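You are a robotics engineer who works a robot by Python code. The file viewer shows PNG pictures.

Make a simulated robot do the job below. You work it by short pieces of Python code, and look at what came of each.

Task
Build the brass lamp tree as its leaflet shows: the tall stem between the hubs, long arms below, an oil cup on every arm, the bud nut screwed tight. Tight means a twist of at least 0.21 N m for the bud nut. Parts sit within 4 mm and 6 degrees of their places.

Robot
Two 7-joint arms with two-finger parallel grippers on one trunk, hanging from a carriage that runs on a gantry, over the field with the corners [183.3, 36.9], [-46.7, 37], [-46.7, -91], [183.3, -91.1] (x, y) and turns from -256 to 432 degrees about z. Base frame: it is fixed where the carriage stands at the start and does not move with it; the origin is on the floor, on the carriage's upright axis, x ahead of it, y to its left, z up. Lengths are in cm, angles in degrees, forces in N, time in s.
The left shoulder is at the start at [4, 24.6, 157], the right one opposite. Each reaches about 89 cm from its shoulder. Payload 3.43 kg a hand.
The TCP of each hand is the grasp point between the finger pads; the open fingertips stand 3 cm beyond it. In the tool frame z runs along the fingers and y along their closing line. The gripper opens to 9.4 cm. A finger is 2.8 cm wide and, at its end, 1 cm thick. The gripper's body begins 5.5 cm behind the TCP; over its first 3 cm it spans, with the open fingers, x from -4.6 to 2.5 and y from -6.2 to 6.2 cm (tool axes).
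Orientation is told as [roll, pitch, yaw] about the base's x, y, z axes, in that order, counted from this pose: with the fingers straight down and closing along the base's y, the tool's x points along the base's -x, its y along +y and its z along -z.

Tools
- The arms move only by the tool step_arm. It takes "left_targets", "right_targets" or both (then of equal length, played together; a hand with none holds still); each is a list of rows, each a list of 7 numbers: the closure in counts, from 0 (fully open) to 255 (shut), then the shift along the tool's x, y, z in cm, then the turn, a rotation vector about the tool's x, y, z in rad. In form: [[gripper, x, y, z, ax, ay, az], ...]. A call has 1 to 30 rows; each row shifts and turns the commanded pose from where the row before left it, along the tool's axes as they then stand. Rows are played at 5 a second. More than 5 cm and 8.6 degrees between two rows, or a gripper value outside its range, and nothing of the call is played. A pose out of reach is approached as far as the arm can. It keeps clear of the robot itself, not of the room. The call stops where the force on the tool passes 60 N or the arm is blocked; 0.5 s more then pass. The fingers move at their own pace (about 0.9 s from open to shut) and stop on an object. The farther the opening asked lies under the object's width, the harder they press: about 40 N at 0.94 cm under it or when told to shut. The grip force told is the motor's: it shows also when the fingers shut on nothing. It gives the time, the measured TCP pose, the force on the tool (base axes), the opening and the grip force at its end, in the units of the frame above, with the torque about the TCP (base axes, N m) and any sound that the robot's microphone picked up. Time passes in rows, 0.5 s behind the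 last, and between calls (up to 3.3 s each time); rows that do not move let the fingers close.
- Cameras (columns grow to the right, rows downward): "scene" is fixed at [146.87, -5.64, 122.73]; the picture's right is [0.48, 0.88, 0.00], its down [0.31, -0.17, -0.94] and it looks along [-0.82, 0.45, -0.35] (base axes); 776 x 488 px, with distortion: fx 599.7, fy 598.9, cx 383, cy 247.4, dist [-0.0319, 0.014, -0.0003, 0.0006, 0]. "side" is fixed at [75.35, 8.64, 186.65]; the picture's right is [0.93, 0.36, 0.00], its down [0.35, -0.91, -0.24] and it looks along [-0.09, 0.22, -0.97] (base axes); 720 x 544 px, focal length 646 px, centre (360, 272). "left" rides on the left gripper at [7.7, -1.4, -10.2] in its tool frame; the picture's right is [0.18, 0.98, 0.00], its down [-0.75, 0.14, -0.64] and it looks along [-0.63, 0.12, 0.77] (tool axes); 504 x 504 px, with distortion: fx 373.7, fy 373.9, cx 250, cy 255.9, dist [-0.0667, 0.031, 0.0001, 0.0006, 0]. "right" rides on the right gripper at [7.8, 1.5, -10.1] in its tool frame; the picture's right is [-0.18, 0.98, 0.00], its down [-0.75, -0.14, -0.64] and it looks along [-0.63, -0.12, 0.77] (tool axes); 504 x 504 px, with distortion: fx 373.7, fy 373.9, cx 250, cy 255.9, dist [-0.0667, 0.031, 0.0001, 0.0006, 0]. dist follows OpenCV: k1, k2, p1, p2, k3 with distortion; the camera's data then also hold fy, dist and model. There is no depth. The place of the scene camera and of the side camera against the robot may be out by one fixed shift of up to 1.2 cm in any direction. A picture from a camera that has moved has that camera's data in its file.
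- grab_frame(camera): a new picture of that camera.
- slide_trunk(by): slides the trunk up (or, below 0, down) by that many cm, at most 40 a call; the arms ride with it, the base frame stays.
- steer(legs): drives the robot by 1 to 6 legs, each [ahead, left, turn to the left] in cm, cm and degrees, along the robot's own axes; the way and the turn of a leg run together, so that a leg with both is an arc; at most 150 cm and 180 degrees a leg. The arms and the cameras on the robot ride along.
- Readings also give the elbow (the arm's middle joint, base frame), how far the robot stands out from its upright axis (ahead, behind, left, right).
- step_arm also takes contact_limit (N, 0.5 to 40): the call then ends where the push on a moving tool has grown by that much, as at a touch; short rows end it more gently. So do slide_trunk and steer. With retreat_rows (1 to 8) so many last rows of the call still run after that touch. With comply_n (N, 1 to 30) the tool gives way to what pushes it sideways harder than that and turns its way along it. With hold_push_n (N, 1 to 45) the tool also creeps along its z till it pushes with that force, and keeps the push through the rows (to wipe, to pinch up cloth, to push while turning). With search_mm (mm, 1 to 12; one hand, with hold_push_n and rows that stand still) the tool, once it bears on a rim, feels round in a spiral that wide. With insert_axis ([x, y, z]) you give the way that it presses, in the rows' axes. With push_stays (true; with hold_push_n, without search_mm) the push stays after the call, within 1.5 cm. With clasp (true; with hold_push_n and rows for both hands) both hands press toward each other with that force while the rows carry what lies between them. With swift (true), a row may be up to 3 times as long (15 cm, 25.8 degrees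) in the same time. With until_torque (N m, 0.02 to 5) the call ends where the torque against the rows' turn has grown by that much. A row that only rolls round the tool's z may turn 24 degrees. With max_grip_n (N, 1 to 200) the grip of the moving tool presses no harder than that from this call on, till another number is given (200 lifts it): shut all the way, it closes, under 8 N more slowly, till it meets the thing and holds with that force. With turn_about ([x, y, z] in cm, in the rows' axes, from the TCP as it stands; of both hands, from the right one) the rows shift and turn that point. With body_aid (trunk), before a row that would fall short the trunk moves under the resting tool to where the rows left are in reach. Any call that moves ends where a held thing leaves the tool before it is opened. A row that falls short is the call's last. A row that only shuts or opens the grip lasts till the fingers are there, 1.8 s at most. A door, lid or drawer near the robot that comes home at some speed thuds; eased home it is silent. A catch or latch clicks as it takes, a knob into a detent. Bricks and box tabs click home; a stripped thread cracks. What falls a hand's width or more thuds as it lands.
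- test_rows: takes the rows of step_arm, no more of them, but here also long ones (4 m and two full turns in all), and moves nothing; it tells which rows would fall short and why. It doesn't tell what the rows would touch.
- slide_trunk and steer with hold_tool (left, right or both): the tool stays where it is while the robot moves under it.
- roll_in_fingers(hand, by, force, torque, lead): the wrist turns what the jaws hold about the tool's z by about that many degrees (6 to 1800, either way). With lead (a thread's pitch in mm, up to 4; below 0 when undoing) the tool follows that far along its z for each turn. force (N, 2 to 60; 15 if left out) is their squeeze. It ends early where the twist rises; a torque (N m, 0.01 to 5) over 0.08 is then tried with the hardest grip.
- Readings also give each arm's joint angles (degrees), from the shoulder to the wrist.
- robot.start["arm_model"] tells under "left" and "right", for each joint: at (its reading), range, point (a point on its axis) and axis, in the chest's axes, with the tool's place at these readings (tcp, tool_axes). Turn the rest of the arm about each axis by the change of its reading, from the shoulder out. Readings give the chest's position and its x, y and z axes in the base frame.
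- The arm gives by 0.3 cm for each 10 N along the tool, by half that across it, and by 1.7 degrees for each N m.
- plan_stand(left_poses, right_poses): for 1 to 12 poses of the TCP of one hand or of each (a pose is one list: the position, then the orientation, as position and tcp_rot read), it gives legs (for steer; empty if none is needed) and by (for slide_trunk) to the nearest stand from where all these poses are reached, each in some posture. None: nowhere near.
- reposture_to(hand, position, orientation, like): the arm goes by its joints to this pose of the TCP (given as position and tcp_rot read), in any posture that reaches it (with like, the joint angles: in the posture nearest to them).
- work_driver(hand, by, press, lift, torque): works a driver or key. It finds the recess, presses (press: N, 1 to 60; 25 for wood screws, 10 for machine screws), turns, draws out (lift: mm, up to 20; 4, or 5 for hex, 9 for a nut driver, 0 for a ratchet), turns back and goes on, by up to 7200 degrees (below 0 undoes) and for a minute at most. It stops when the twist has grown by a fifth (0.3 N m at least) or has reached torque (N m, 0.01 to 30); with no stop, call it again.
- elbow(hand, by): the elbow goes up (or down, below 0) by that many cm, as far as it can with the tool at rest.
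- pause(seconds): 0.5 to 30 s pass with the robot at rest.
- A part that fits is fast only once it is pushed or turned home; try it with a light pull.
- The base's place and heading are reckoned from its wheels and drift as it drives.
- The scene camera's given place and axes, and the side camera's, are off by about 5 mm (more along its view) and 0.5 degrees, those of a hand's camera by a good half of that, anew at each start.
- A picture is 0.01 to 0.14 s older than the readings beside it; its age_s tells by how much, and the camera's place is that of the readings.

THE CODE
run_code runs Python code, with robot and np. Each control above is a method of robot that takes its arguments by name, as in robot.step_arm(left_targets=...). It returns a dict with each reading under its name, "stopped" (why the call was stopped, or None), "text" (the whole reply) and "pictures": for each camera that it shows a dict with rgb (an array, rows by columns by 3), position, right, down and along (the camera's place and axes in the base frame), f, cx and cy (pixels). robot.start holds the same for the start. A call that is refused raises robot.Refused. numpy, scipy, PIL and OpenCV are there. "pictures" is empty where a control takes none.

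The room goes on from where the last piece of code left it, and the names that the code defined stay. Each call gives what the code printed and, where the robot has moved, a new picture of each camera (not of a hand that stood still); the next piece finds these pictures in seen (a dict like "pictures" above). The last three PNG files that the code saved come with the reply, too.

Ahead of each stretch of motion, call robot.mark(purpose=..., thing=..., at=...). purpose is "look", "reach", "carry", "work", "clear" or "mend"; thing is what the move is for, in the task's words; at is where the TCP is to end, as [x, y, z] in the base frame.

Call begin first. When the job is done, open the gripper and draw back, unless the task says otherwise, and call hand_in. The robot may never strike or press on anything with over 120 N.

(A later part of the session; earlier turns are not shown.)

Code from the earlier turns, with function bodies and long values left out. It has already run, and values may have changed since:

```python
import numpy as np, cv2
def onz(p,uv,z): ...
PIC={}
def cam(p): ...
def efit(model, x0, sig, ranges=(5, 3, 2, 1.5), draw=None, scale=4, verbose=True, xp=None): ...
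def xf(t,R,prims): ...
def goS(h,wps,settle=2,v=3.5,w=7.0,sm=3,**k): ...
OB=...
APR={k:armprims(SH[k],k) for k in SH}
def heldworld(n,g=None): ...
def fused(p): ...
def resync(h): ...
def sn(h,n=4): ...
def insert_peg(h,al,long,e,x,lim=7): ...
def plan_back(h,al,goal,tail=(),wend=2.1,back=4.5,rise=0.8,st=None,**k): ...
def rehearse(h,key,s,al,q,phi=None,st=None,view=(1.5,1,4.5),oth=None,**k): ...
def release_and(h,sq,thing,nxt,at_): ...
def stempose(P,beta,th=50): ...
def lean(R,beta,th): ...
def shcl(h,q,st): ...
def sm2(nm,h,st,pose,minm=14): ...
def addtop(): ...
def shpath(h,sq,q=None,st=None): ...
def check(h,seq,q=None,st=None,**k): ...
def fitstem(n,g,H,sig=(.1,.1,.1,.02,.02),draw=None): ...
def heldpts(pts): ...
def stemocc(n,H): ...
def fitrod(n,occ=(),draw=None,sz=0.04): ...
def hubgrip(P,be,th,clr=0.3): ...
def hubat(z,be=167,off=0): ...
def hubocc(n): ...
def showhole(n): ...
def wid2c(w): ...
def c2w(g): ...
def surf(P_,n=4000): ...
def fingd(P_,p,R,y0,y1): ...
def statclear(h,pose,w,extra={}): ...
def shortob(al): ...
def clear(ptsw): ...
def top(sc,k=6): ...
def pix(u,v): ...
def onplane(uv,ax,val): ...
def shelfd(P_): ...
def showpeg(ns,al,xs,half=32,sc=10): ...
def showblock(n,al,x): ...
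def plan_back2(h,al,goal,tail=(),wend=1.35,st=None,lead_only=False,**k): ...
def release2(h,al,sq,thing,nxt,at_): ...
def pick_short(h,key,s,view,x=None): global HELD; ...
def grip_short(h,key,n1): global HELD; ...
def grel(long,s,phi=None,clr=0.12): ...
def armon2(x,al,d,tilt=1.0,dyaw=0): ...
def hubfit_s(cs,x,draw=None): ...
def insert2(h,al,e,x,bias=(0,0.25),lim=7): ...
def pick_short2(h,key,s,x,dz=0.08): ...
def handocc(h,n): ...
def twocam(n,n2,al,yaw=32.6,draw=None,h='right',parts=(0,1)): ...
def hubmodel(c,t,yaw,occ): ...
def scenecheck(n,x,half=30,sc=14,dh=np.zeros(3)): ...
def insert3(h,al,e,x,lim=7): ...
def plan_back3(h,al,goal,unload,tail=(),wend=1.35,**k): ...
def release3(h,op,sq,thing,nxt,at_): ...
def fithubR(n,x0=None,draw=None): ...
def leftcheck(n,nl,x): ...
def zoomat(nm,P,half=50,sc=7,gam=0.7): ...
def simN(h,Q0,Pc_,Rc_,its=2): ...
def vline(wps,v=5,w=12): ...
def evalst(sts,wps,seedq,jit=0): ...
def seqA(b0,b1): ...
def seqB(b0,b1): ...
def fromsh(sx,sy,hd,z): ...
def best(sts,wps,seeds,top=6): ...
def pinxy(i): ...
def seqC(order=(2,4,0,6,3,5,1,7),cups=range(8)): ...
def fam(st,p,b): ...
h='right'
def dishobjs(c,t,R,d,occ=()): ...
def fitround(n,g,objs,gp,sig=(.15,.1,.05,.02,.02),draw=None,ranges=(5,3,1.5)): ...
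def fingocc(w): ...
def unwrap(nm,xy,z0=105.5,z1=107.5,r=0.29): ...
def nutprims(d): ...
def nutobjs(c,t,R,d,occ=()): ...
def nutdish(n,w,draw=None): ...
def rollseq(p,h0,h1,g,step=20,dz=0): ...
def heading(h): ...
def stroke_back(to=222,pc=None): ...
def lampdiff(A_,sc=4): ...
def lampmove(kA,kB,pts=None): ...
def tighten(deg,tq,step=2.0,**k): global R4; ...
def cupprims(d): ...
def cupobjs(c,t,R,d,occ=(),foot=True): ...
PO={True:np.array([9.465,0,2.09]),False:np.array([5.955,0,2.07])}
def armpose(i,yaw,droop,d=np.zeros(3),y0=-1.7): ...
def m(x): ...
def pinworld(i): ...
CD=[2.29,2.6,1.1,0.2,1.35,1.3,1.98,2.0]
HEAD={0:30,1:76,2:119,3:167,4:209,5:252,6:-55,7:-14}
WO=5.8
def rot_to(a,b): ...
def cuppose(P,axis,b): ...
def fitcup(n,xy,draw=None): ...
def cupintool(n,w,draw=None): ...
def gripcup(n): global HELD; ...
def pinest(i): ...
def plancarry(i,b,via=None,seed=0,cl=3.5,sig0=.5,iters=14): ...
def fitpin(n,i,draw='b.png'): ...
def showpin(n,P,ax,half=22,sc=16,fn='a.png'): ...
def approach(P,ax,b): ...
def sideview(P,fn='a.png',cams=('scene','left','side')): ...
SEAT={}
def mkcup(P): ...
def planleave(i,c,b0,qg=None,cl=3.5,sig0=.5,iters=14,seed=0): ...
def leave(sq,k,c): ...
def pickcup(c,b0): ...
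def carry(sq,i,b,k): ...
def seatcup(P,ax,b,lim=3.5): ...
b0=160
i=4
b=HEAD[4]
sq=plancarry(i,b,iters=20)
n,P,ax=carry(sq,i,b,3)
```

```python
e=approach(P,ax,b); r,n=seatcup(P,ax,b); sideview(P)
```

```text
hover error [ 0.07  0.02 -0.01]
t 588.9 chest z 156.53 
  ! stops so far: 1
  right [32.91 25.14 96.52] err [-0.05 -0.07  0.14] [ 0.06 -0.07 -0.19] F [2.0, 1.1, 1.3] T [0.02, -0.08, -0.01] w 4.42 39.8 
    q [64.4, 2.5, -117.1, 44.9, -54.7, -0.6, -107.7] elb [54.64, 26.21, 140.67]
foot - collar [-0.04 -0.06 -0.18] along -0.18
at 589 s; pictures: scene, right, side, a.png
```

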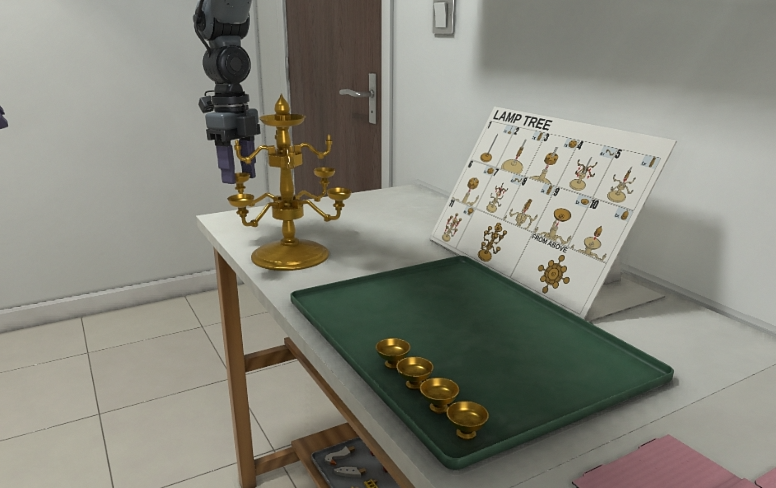

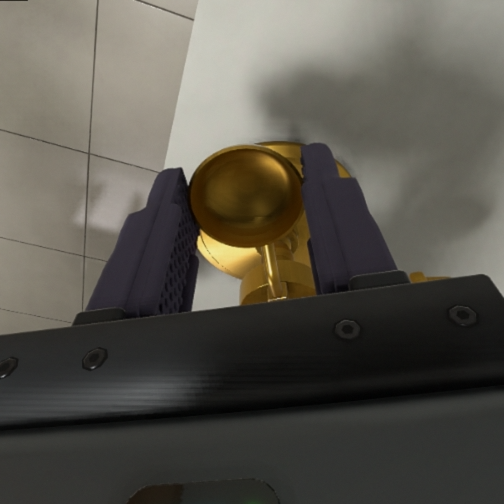

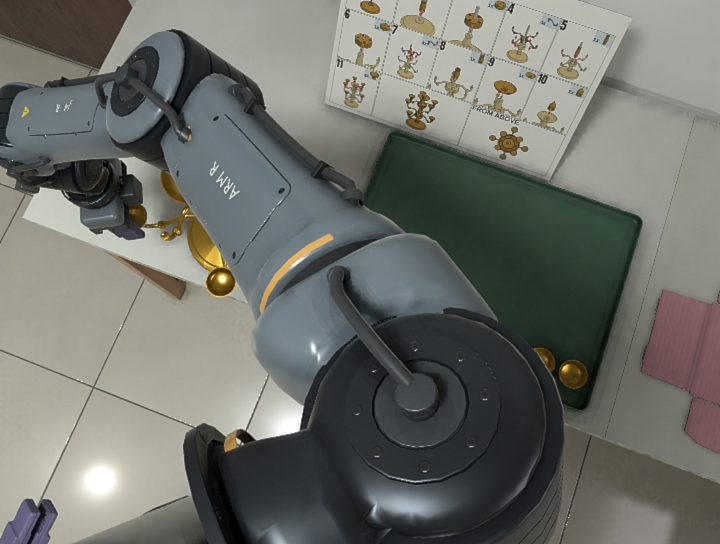

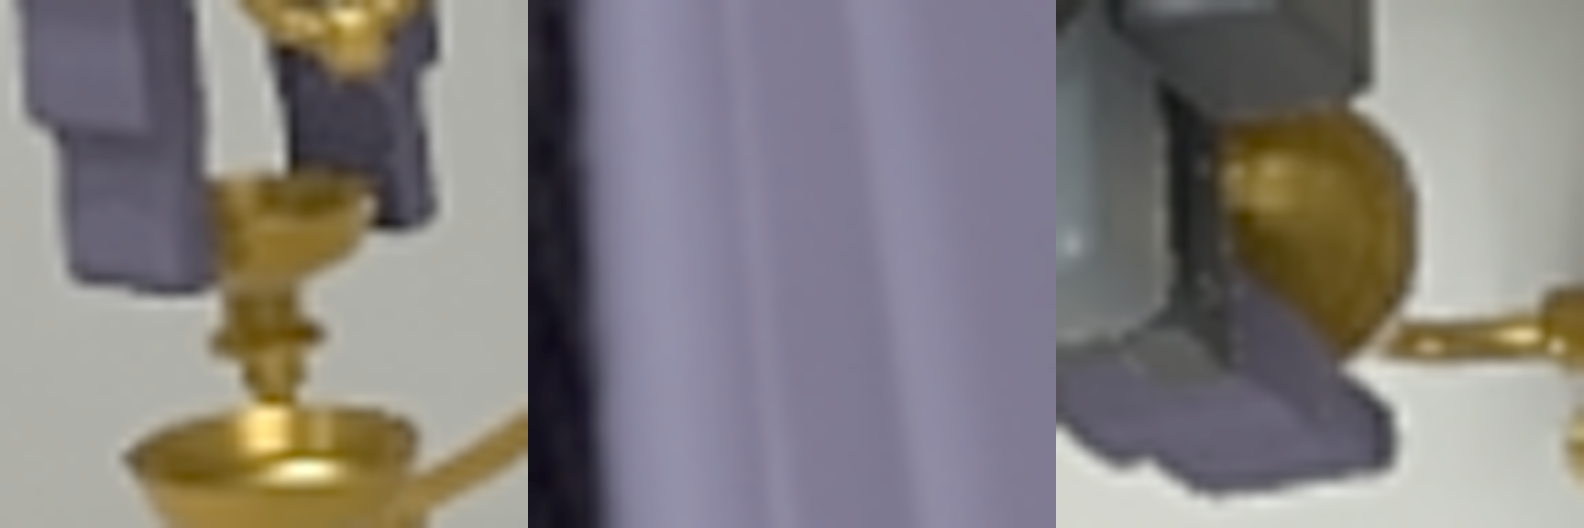

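```python
DZ=0.02
b0=200; sq=planleave(4,4,b0,iters=20); r=leave(sq,3,4); n=pickcup(4,b0); i=5; b=252
print(statclear(h,cuppose(*pinest(i),b),WO)); sq=plancarry(i,b,iters=20); sideview(SEAT[4])
```

```text
plan cost 35.0 clear 2.0 margin 25 [[38, 16, 103], [48, 14, 104], [61, 19, 100], [71, 23, 94], [80, 26, 91]]
 rows 25 min margin 25 (j5 row 5) max err 0.00 end q [  31.   68. -122.   92.   -1.  -21. -136.] elbow [ 93.  37. 143.] max dq 7
   near: fing-C4 0.6@0, fing-A212 2.1@0, fing-cup4 3.1@24, body-A167 3.2@0, fing-cup5 3.5@24, fing-A257 3.6@6, box-dishL 3.6@3, box-A167 3.6@0, box-A257 3.8@3
   shelf 12.6@12 elbow [ 81.  40. 143.] min j2 3
open 5.79 [0.0, -0.6, 0.4]
t 595.2 chest z 156.22 
  ! stops so far: 1
  right [87.64 28.71 88.58] err [-0.16  0.36 -0.22] [-0.04  0.1   0.19] F [0.0, 0.12, 0.17] T [0.02, 0.01, 0.0] w 5.79 0.0 
    q [33.2, 67.8, -123.9, 91.7, -1.2, -20.1, -135.2] elb [92.0, 36.85, 142.57]
fit n 200 rms 0.10 x [-0.228, -0.423, 8.343] sd [0.007, 0.003, 0.015]
cup at [87.98 28.39 80.24]
fit n 237 rms 0.11 x [0.056, 0.096, 4.732] sd [0.005, 0.002, 0.009]
t 598.4 chest z 156.22 
  ! stops so far: 1
  right [88.09 28.42 84.99] err [ 0.05 -0.    0.01] [-0.03  0.1   0.02] F [0.07, 0.16, 0.0] T [0.01, -0.02, -0.03] w 4.4 40.3 
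    q [29.1, 61.7, -123.3, 83.2, 1.1, -17.6, -132.9] elb [90.7, 36.03, 139.4]
fit n 172 rms 0.13 x [0.042, -0.01, 4.731] sd [0.006, 0.004, 0.011]
fit n 172 rms 0.10 x [-0.003, -0.0, 0.005, -0.007, -0.003] sd [0.011, 0.004, 0.02, 0.004, 0.004]
held [ 0.04 -0.03  4.74] axis [ 0.    0.01 -1.  ] world [88.05 28.37 80.25] [-0.    0.01  1.  ]
fing-A257 2.4, fing-dishL 2.9, box-nutL 3.2
 plan cost 30.4 clear 2.7 margin 16 [[81, 27, 89], [72, 25, 92], [64, 23, 97], [56, 21, 103], [48, 21, 108]]
 rows 21 min margin 17 (j5 row 19) max err 0.00 end q [  80.   27. -111.   99.  -67.  -15. -128.] elbow [ 62.  38. 149.] max dq 5
   near: held-tray 0.6@0, held-cup5 0.6@0, held-table 0.9@0, fing-cup5 1.3@0, held-dishL 2.3@20, fing-tray 2.4@0, fing-table 2.7@0, held-A257 2.7@20, fing-dishL 2.8@17
   shelf 11.8@13 elbow [ 76.  41. 145.] min j2 27
at 598 s; pictures: scene, right, side, b.png, a.png
```

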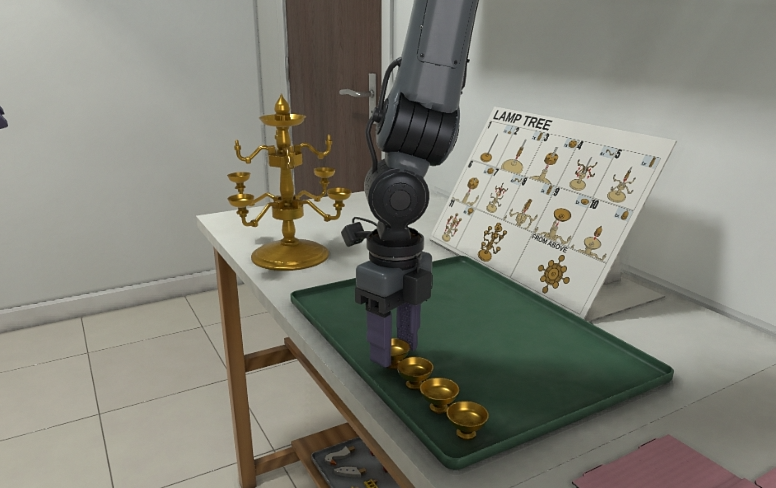

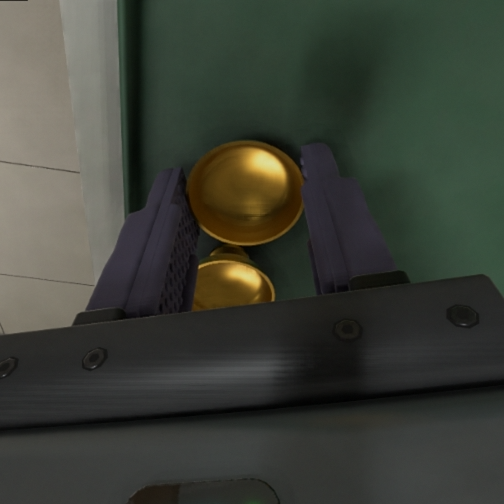

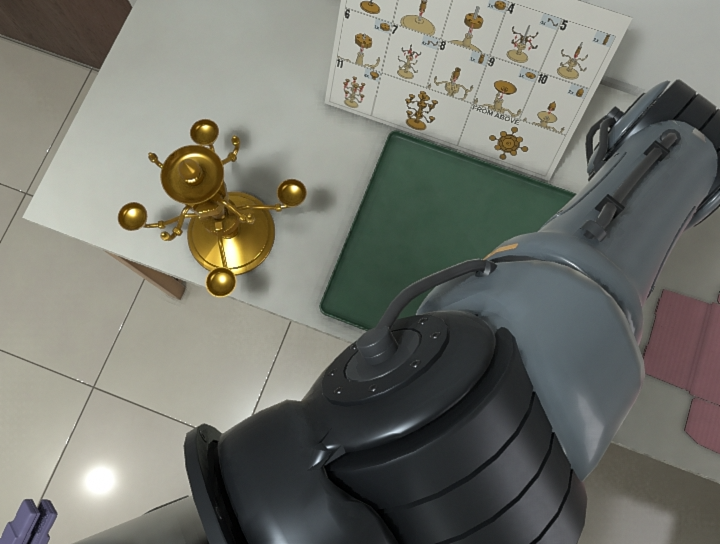

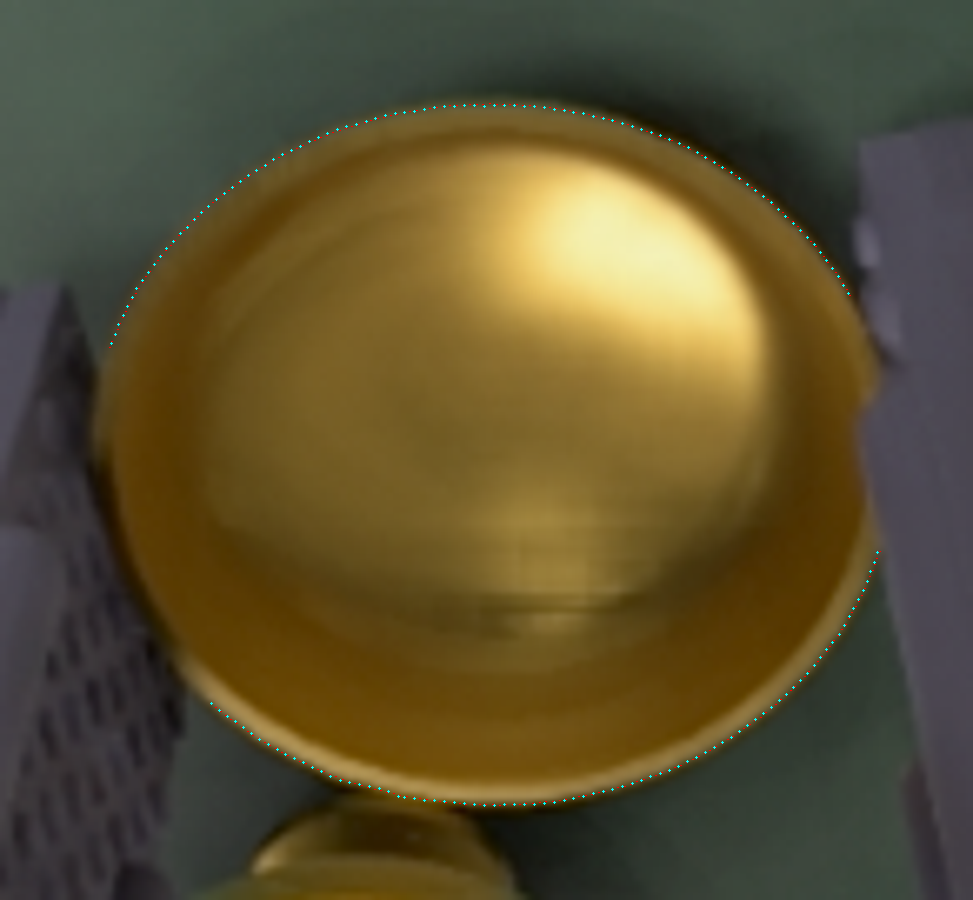

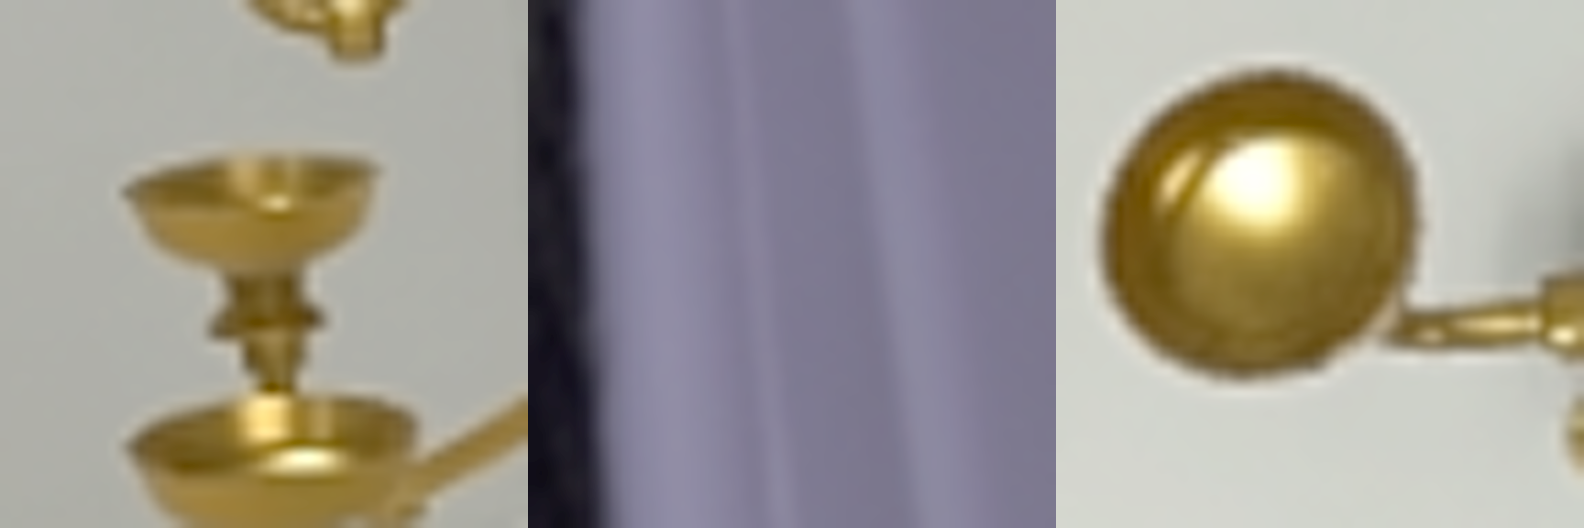

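```python
n,P,ax=carry(sq,i,b,4)
```

```text
t 603.1 chest z 156.27 
  ! stops so far: 1
  right [ 41.75  22.78 110.62] err [-0.06 -0.04 -0.2 ] [ 0.06 -0.11 -0.33] F [-0.34, 0.06, -0.76] T [0.0, -0.01, -0.01] w 4.4 39.8 
    q [79.3, 26.3, -111.2, 98.5, -66.7, -14.8, -127.8] elb [62.05, 37.46, 149.49]
fit n 19 rms 0.32 x [-0.2, -0.012, 0.003, 0.01] sd [0.022, 0.023, 0.05, 0.016]
[ 41.86  23.26 102.  ] [ 41.84  23.06 101.99] [-0.07 -0.24 -0.21]
at 603 s; pictures: scene, right, side, a.png
```

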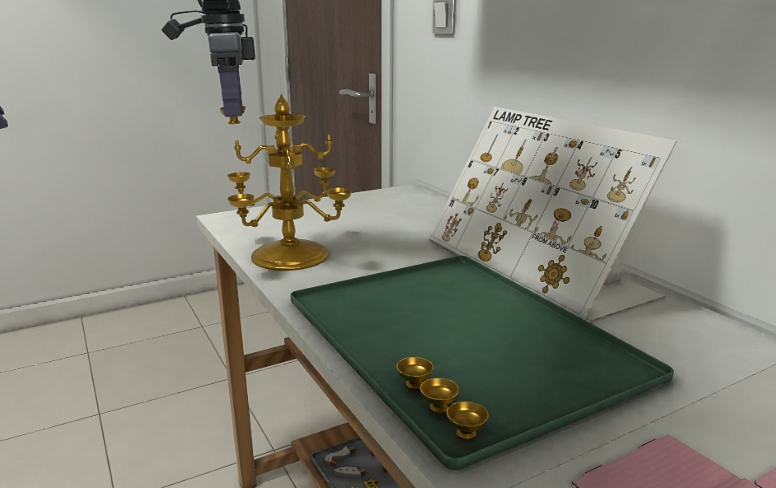

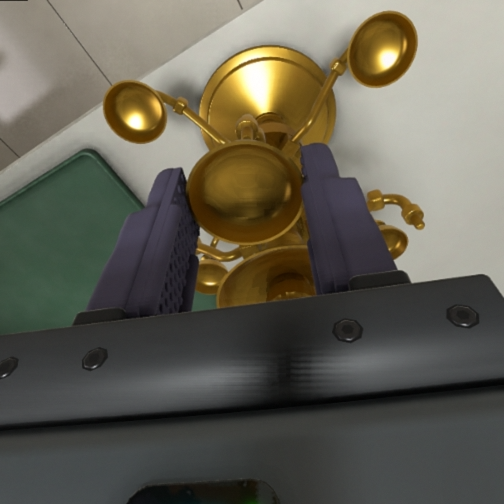

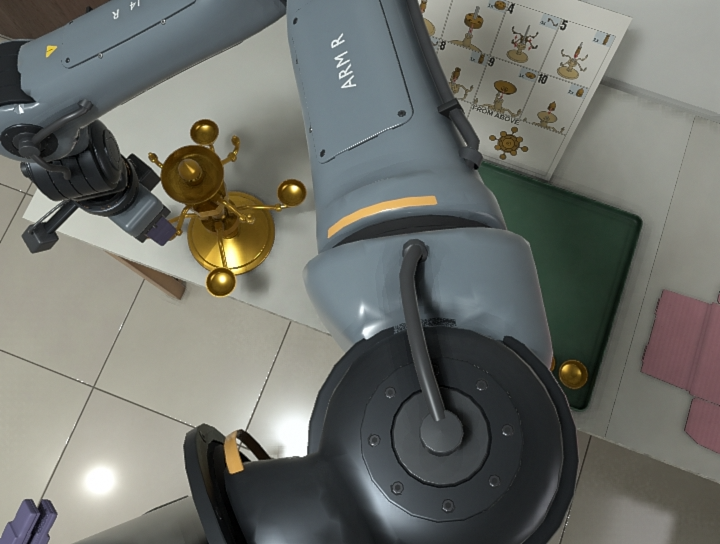

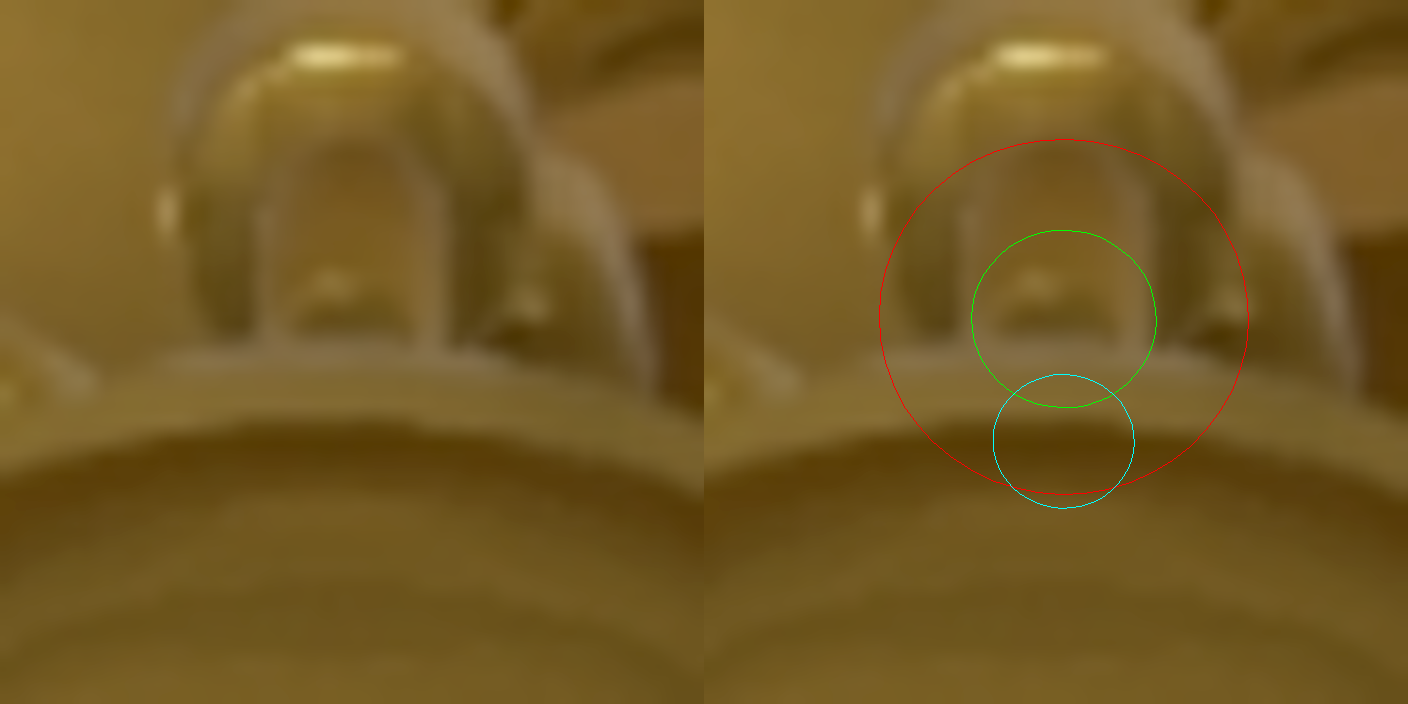

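```python
def manualpin(n,P,ax,xy):
    uv0=zoomat(n,P+0.3*ax,22,16)[1]; P2=onz(cam(n),uv0+np.array(xy)/16-0.47,P[2]); showpin(n,P2,ax); print(P2,'vs estimate',pinest(i)[0]); return P2
P=manualpin(n,P,ax,(354,227))
def relcheck(n,P,i,k='scene',draw='b.png'):
    # the pin and the held cup's foot as a second camera sees them
    nm=sn(k,8); c=cam(nm); long=i%2==0; Rp=pinworld(i)[1]; pr=[q-PO[long] for q in APR[long][-4:]]; t,Rr=heldworld(n); v=P-c['position']; rt=np.cross(v,[0,0,1.]); rt/=np.linalg.norm(rt)
    fo=xf(*fused(PIC[n]),fingocc(4.4))
    x=efit(lambda x:[(c,xf(P+x[0]*rt+[0,0,x[1]],Rp,pr),'gold',()),(c,xf(t+x[2]*rt+[0,0,x[3]],Rr,cupprims(CD)),'gold',[q+x[2]*rt for q in fo])],[0,0,0,0],[.4]*4,ranges=(3,2,1.2),draw=draw,verbose=False)
    print('pin',x[:2].round(2),'cup',x[2:].round(2),'-> the pin lies',round(x[0]-x[2],2),'further along',rt.round(2),'and',round(x[1]-x[3],2),'higher'); return (x[0]-x[2])*rt,x[1]-x[3]
relcheck(n,P,i)
```

```text
[ 41.73  22.98 102.  ] vs estimate [ 41.84  23.06 101.99]
pin [-0.03 -0.24] cup [-0.12 -0.12] -> the pin lies 0.09 further along [ 0.27  0.96 -0.  ] and -0.12 higher
at 603 s; pictures: a.png, b.png
```

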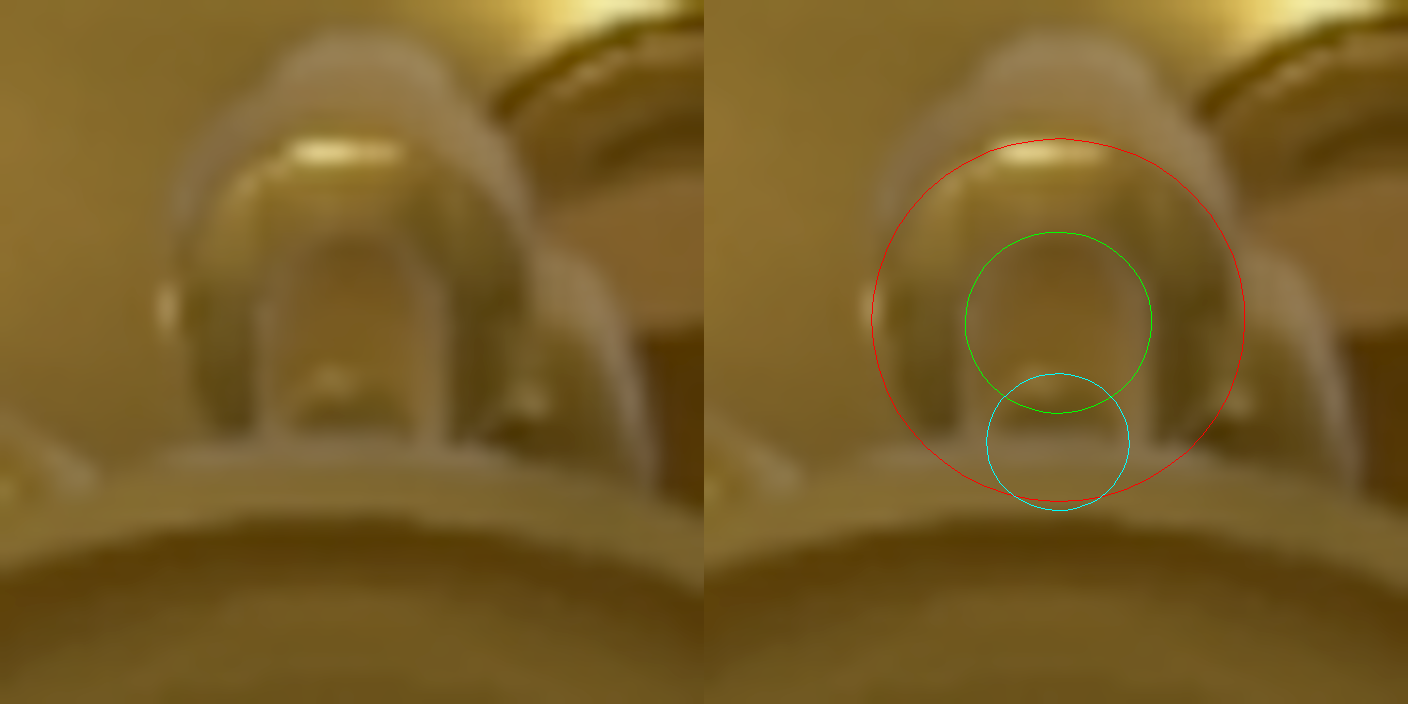

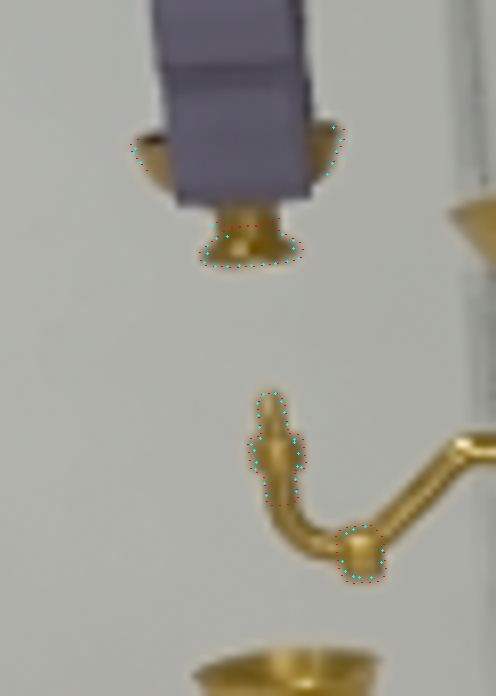

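```python
P=P+np.array([0.02,0.06,-0.1])
def seatcup(P,ax,b,lim=3.5,nudge=np.zeros(3)):
    resync(h); r=goS(h,[(*cuppose(P+1.1*ax,ax,b),255,0.13),(*cuppose(P+0.55*ax,ax,b),255,0.17),(*cuppose(P+0.15*ax+nudge,ax,b),255,0.2),(*cuppose(P-0.24*ax+nudge,ax,b),255,0.11)],sm=1,settle=1,contact_limit=lim)
    n=sn(h); t,Rr=heldworld(n); print('foot - collar',t-P,'along',round((t-P)@ax,2)); return r,n
e=approach(P,ax,b); r,n=seatcup(P,ax,b,nudge=0.32*np.array([-0.978,0.208,0])); sideview(P)
```

```text
hover error [-0.02 -0.06  0.19]
t 607.4 chest z 156.27 
  ! stops so far: 1 
  ! stopped in row 12 (right hand): the force on the tool changed by as much as was asked; the commanded pose now lies on the row's line, as far along as the tool got
  right [ 41.51  23.02 106.68] err [0. 0. 0.] [0. 0. 0.] F [0.6, -1.2, 0.4] T [-0.05, -0.07, 0.0] w 4.4 39.7 
    q [75.6, 24.4, -113.1, 92.5, -62.5, -15.8, -132.3] elb [61.45, 36.4, 147.25]
foot - collar [-0.21  0.08  0.05] along 0.05
at 607 s; pictures: scene, right, side, a.png
```

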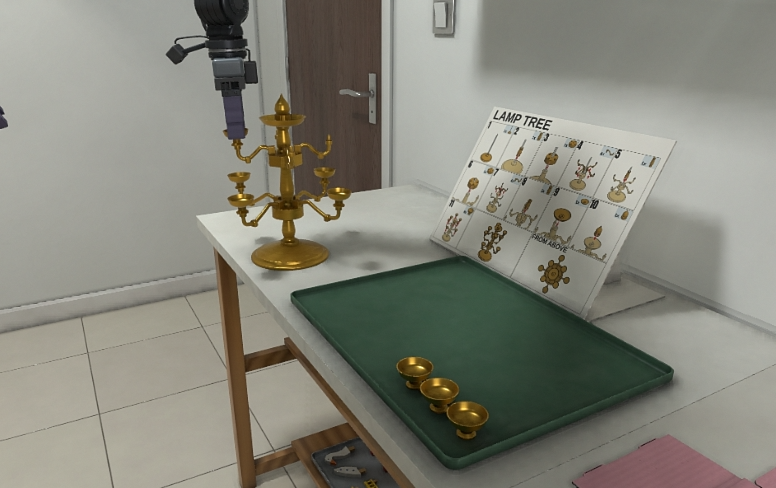

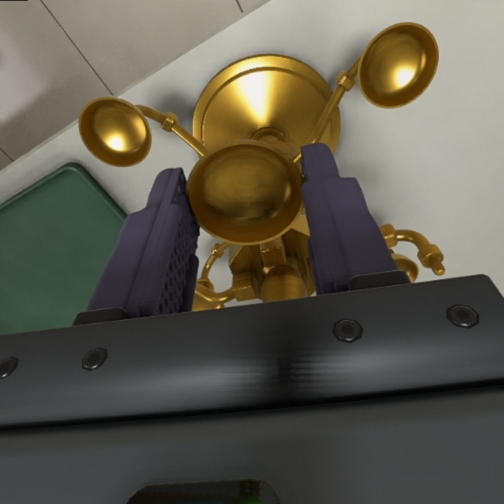

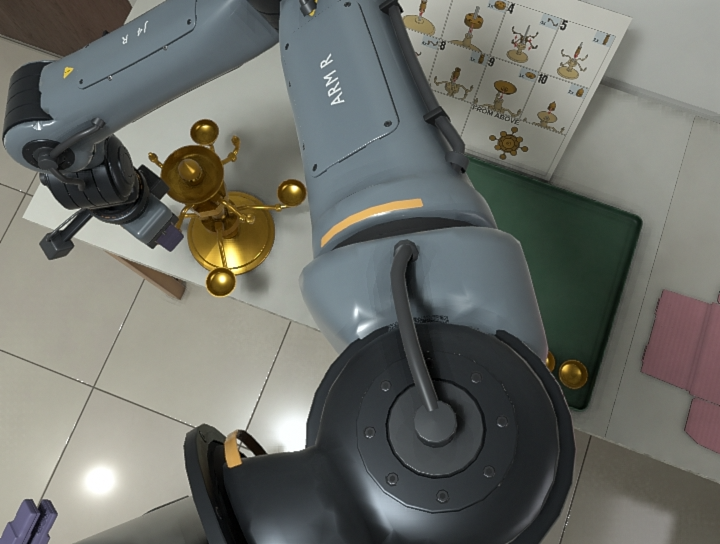

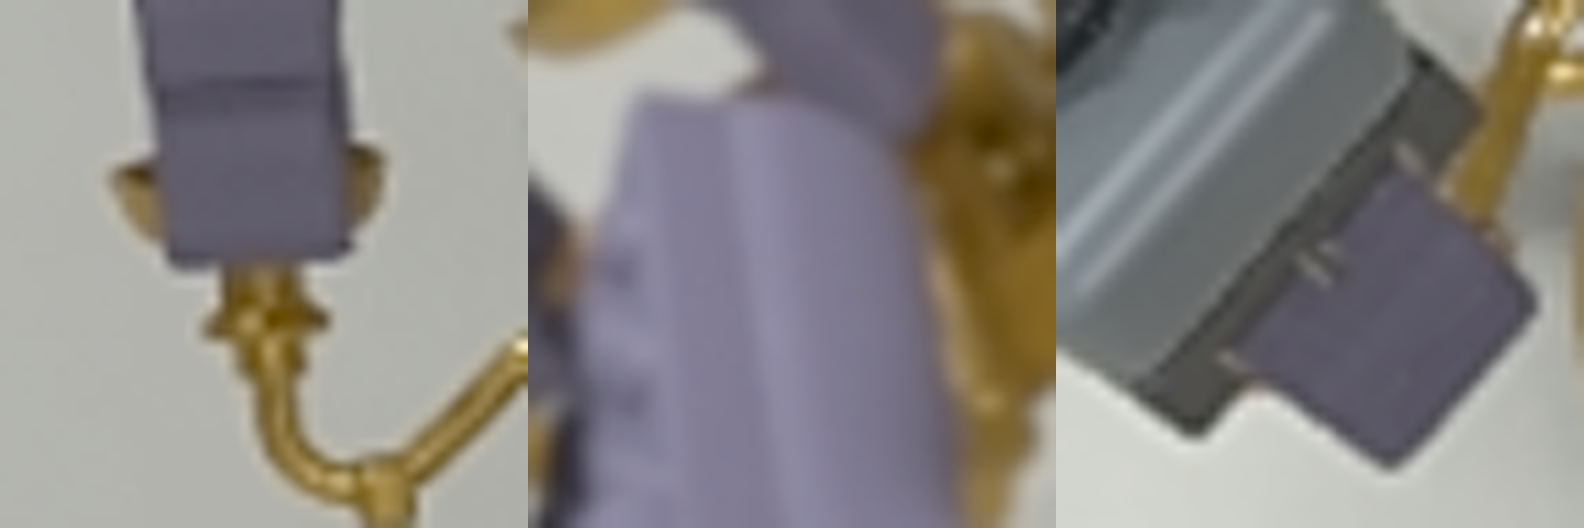

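```python
DZ=-0.02
b0=185; sq=planleave(5,5,b0,iters=20); r=leave(sq,4,5); n=pickcup(5,b0); i=3; b=167
print(statclear(h,cuppose(*pinest(i),b),WO)); sq=plancarry(i,b,iters=22,sig0=.6); sideview(SEAT[5])
```

```text
plan cost 31.6 clear 1.7 margin 19 [[49, 21, 111], [57, 22, 107], [65, 24, 97], [75, 25, 90], [85, 26, 89]]
 rows 23 min margin 19 (j5 row 3) max err 0.00 end q [  25.   71. -121.   90.    5.  -17. -124.] elbow [ 95.  36. 143.] max dq 6
   near: fing-C5 0.6@0, fing-dishL 2.5@3, fing-A257 2.6@0, fing-cup5 3.1@22, box-nutL 3.5@0, fing-cup6 4.0@22
   shelf 11.1@7 elbow [ 76.  41. 147.] min j2 25
open 5.79 [-0.7, -0.4, -0.1]
t 613.3 chest z 156.19 
  ! stops so far: 1
  right [93.23 28.39 88.56] err [-0.07  0.04 -0.24] [-0.14  0.03 -0.14] F [-0.14, 0.31, -0.1] T [0.02, 0.0, -0.04] w 5.79 0.1 
    q [25.1, 70.5, -121.4, 89.2, 5.0, -16.7, -123.8] elb [94.4, 35.91, 142.96]
fit n 201 rms 0.09 x [-0.147, -0.068, 8.36] sd [0.007, 0.003, 0.014]
cup at [93.37 28.31 80.2 ]
fit n 233 rms 0.11 x [-0.167, 0.0, 4.803] sd [0.005, 0.003, 0.009]
t 616.3 chest z 156.19 
  ! stops so far: 1
  right [93.5  28.3  85.07] err [0.05 0.02 0.02] [-0.01  0.01 -0.01] F [0.05, 0.18, 0.22] T [0.0, 0.0, 0.02] w 4.27 40.1 
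    q [21.7, 64.2, -120.7, 80.4, 6.5, -14.2, -121.2] elb [93.23, 35.05, 139.91]
fit n 167 rms 0.10 x [0.084, -0.002, 4.812] sd [0.006, 0.004, 0.011]
fit n 166 rms 0.08 x [-0.007, -0.002, 0.014, 0.001, -0.003] sd [0.011, 0.004, 0.021, 0.004, 0.004]
held [ 0.07 -0.    4.83] axis [ 0. -0. -1.] world [93.42 28.28 80.25] [-0. -0.  1.]
fing-A167 2.4, fing-dishL 3.2, box-nutL 3.2
 plan cost 42.1 clear 2.4 margin 14 [[85, 32, 91], [76, 36, 93], [67, 41, 98], [53, 45, 106], [41, 41, 111]]
 rows 26 min margin 15 (j5 row 24) max err 0.00 end q [  78.   23. -106.   71.  -69.   -3.  -66.] elbow [ 61.  36. 149.] max dq 6
   near: held-tray 0.6@0, held-cup6 0.6@0, held-table 0.9@0, fing-cup6 2.0@0, held-dishL 2.1@25, fing-tray 2.4@0, held-A167 2.7@25, fing-dishL 2.8@21, fing-table 2.8@0
   shelf 4.8@18 elbow [ 77.  42. 148.] min j2 23
at 616 s; pictures: scene, right, side, b.png, a.png
```

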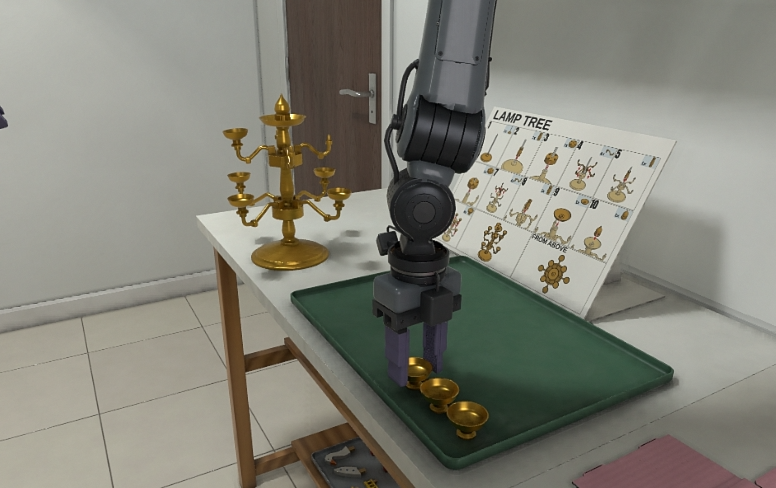

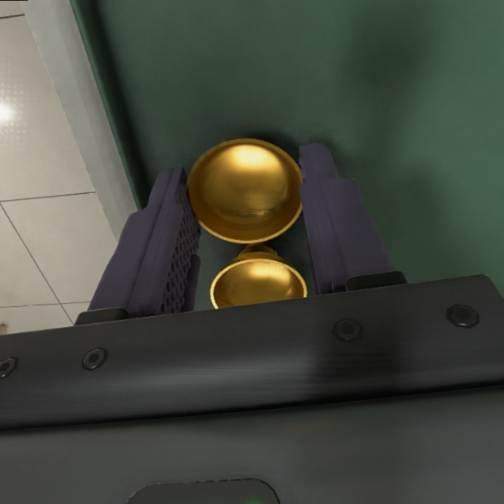

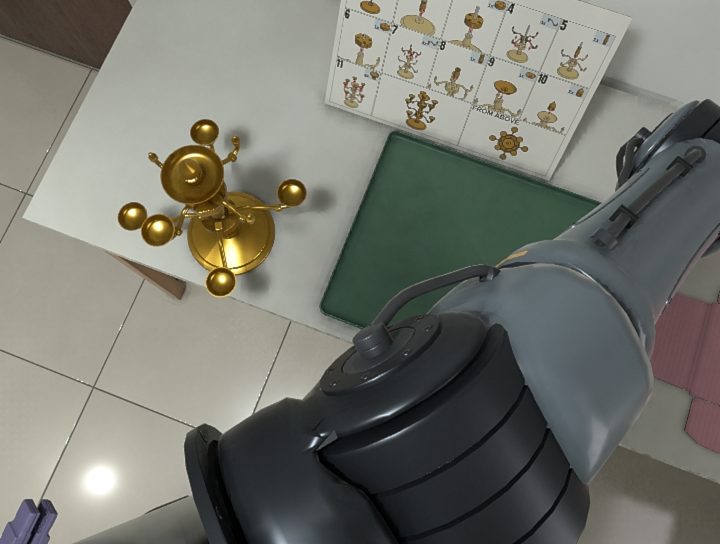

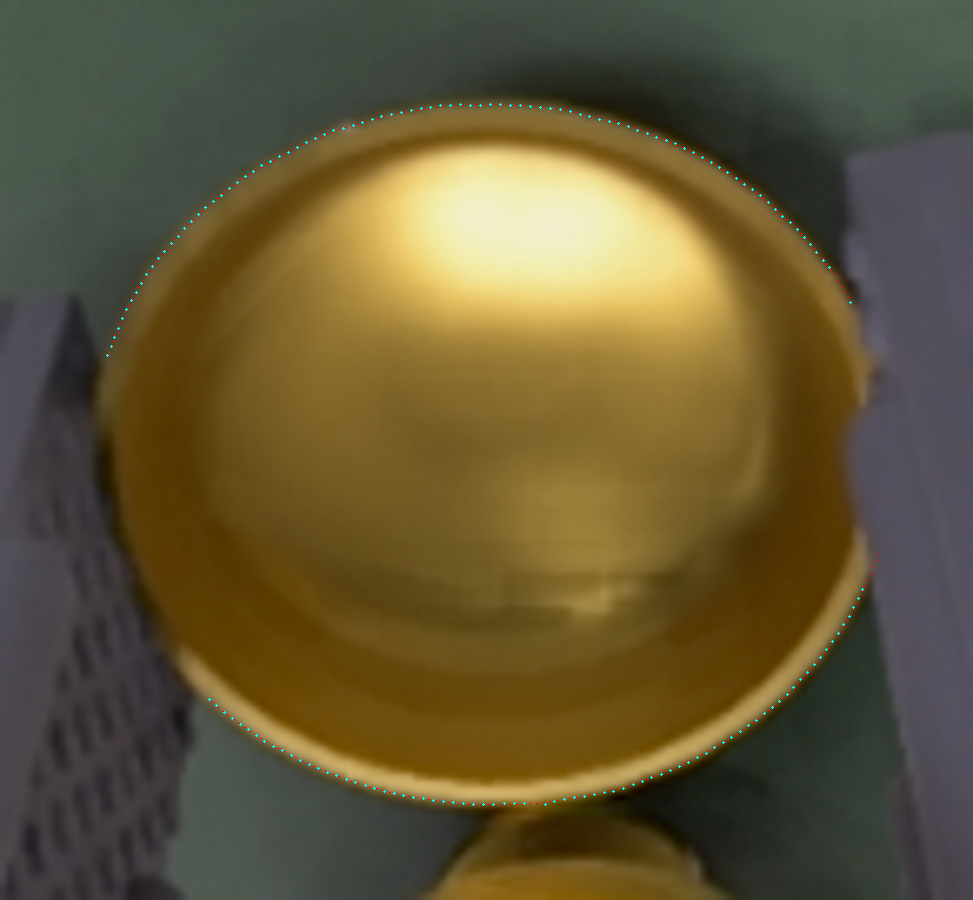

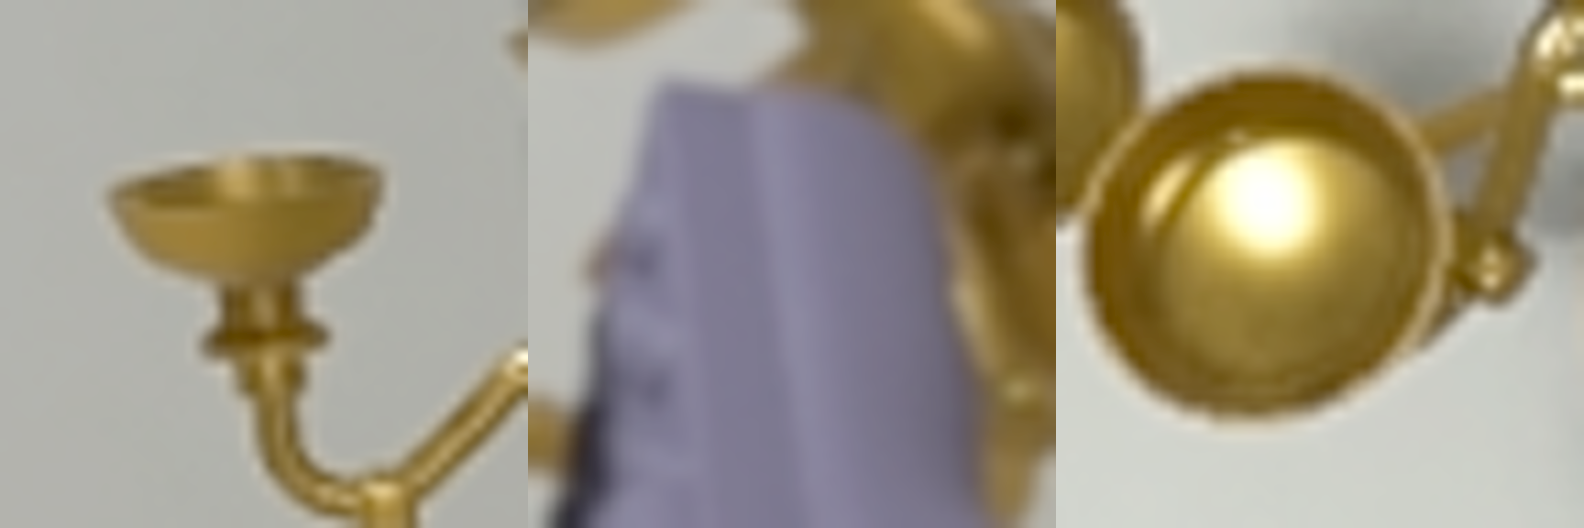

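```python
sh0=OB['shelf']; OB['shelf']=lambda P_:sh0(P_)-4.0
cands=[]
for s in(0,1,2):
    cands.append(plancarry(i,b,iters=24,sig0=.6,seed=s))
```

```text
plan cost 44.7 clear 2.6 margin 12 [[82, 31, 92], [72, 33, 98], [62, 35, 107], [49, 37, 116], [39, 36, 116]]
 rows 26 min margin 12 (j5 row 24) max err 0.00 end q [  76.   23. -101.   70.  -71.   -6.  -68.] elbow [ 61.  36. 148.] max dq 8
   near: held-tray 0.6@0, held-cup6 0.6@0, held-table 0.9@0, fing-cup6 2.0@0, held-dishL 2.1@25, fing-tray 2.4@0, held-A167 2.7@25, fing-table 2.8@0, fing-dishL 3.3@25
   shelf 9.0@17 elbow [ 82.  42. 150.] min j2 23
 plan cost 44.4 clear 2.6 margin 12 [[84, 30, 91], [72, 31, 96], [61, 33, 106], [51, 36, 116], [41, 36, 117]]
 rows 26 min margin 13 (j5 row 24) max err 0.00 end q [  76.   23. -102.   70.  -71.   -5.  -68.] elbow [ 61.  36. 148.] max dq 9
   near: held-tray 0.6@0, held-cup6 0.6@0, held-table 0.9@0, fing-cup6 2.0@0, held-dishL 2.1@25, fing-tray 2.4@0, held-A167 2.7@25, held-nutL 2.7@21, fing-table 2.8@0
   shelf 8.8@18 elbow [ 82.  42. 150.] min j2 23
 plan cost 42.6 clear 2.6 margin 17 [[85, 29, 90], [74, 31, 93], [62, 33, 104], [50, 33, 116], [41, 33, 118]]
 rows 27 min margin 17 (j5 row 24) max err 0.00 end q [  80.   22. -109.   71.  -67.   -1.  -64.] elbow [ 60.  36. 150.] max dq 8
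   near: held-tray 0.6@0, held-cup6 0.6@0, held-table 0.9@0, fing-cup6 2.0@0, held-dishL 2.1@26, fing-tray 2.5@0, held-nutL 2.5@22, held-A167 2.7@26, fing-table 2.8@0
   shelf 8.5@17 elbow [ 79.  42. 150.] min j2 22
at 616 s; pictures: none, as the robot has not moved
```

```python
def fitpin(n,i,draw=None):
    c=cam(n); long=i%2==0; P,_=pinest(i); Rp=pinworld(i)[1]; t,Rr=fused(PIC[n])
    occ=xf(t,Rr,fingocc(4.5))+xf(*heldworld(n),cupprims(np.array(CD)+[0.06,0,0,0,0,0,0,0])); pr=[q-PO[long] for q in APR[long][-7:]]
    x=efit(lambda x:[(c,xf(P+Rp@x[:3],Rp,pr),'any',occ)],[0,0,0],[.1,.12,.04],ranges=(2.5,1.5),draw=draw,scale=8); return P+Rp@x[:3],Rp[:,2]
sq=cands[0]; n,P,ax=carry(sq,i,b,5)
```

```text
t 622.1 chest z 156.38 
  ! stops so far: 1
  right [ 35.39  32.84 111.04] err [ 0.12 -0.25  0.16] [0.16 0.1  0.42] F [0.16, 0.18, -0.61] T [-0.02, 0.02, 0.02] w 4.27 39.4 
    q [75.1, 23.6, -100.0, 70.2, -71.8, -6.9, -68.3] elb [60.86, 36.12, 147.8]
fit n 35 rms 0.39 x [0.028, 0.008, -0.004] sd [0.019, 0.012, 0.039]
[ 35.44  33.03 101.95] [ 35.47  33.03 101.95] [ 0.14 -0.24  0.16]
at 622 s; pictures: scene, right, side, a.png
```

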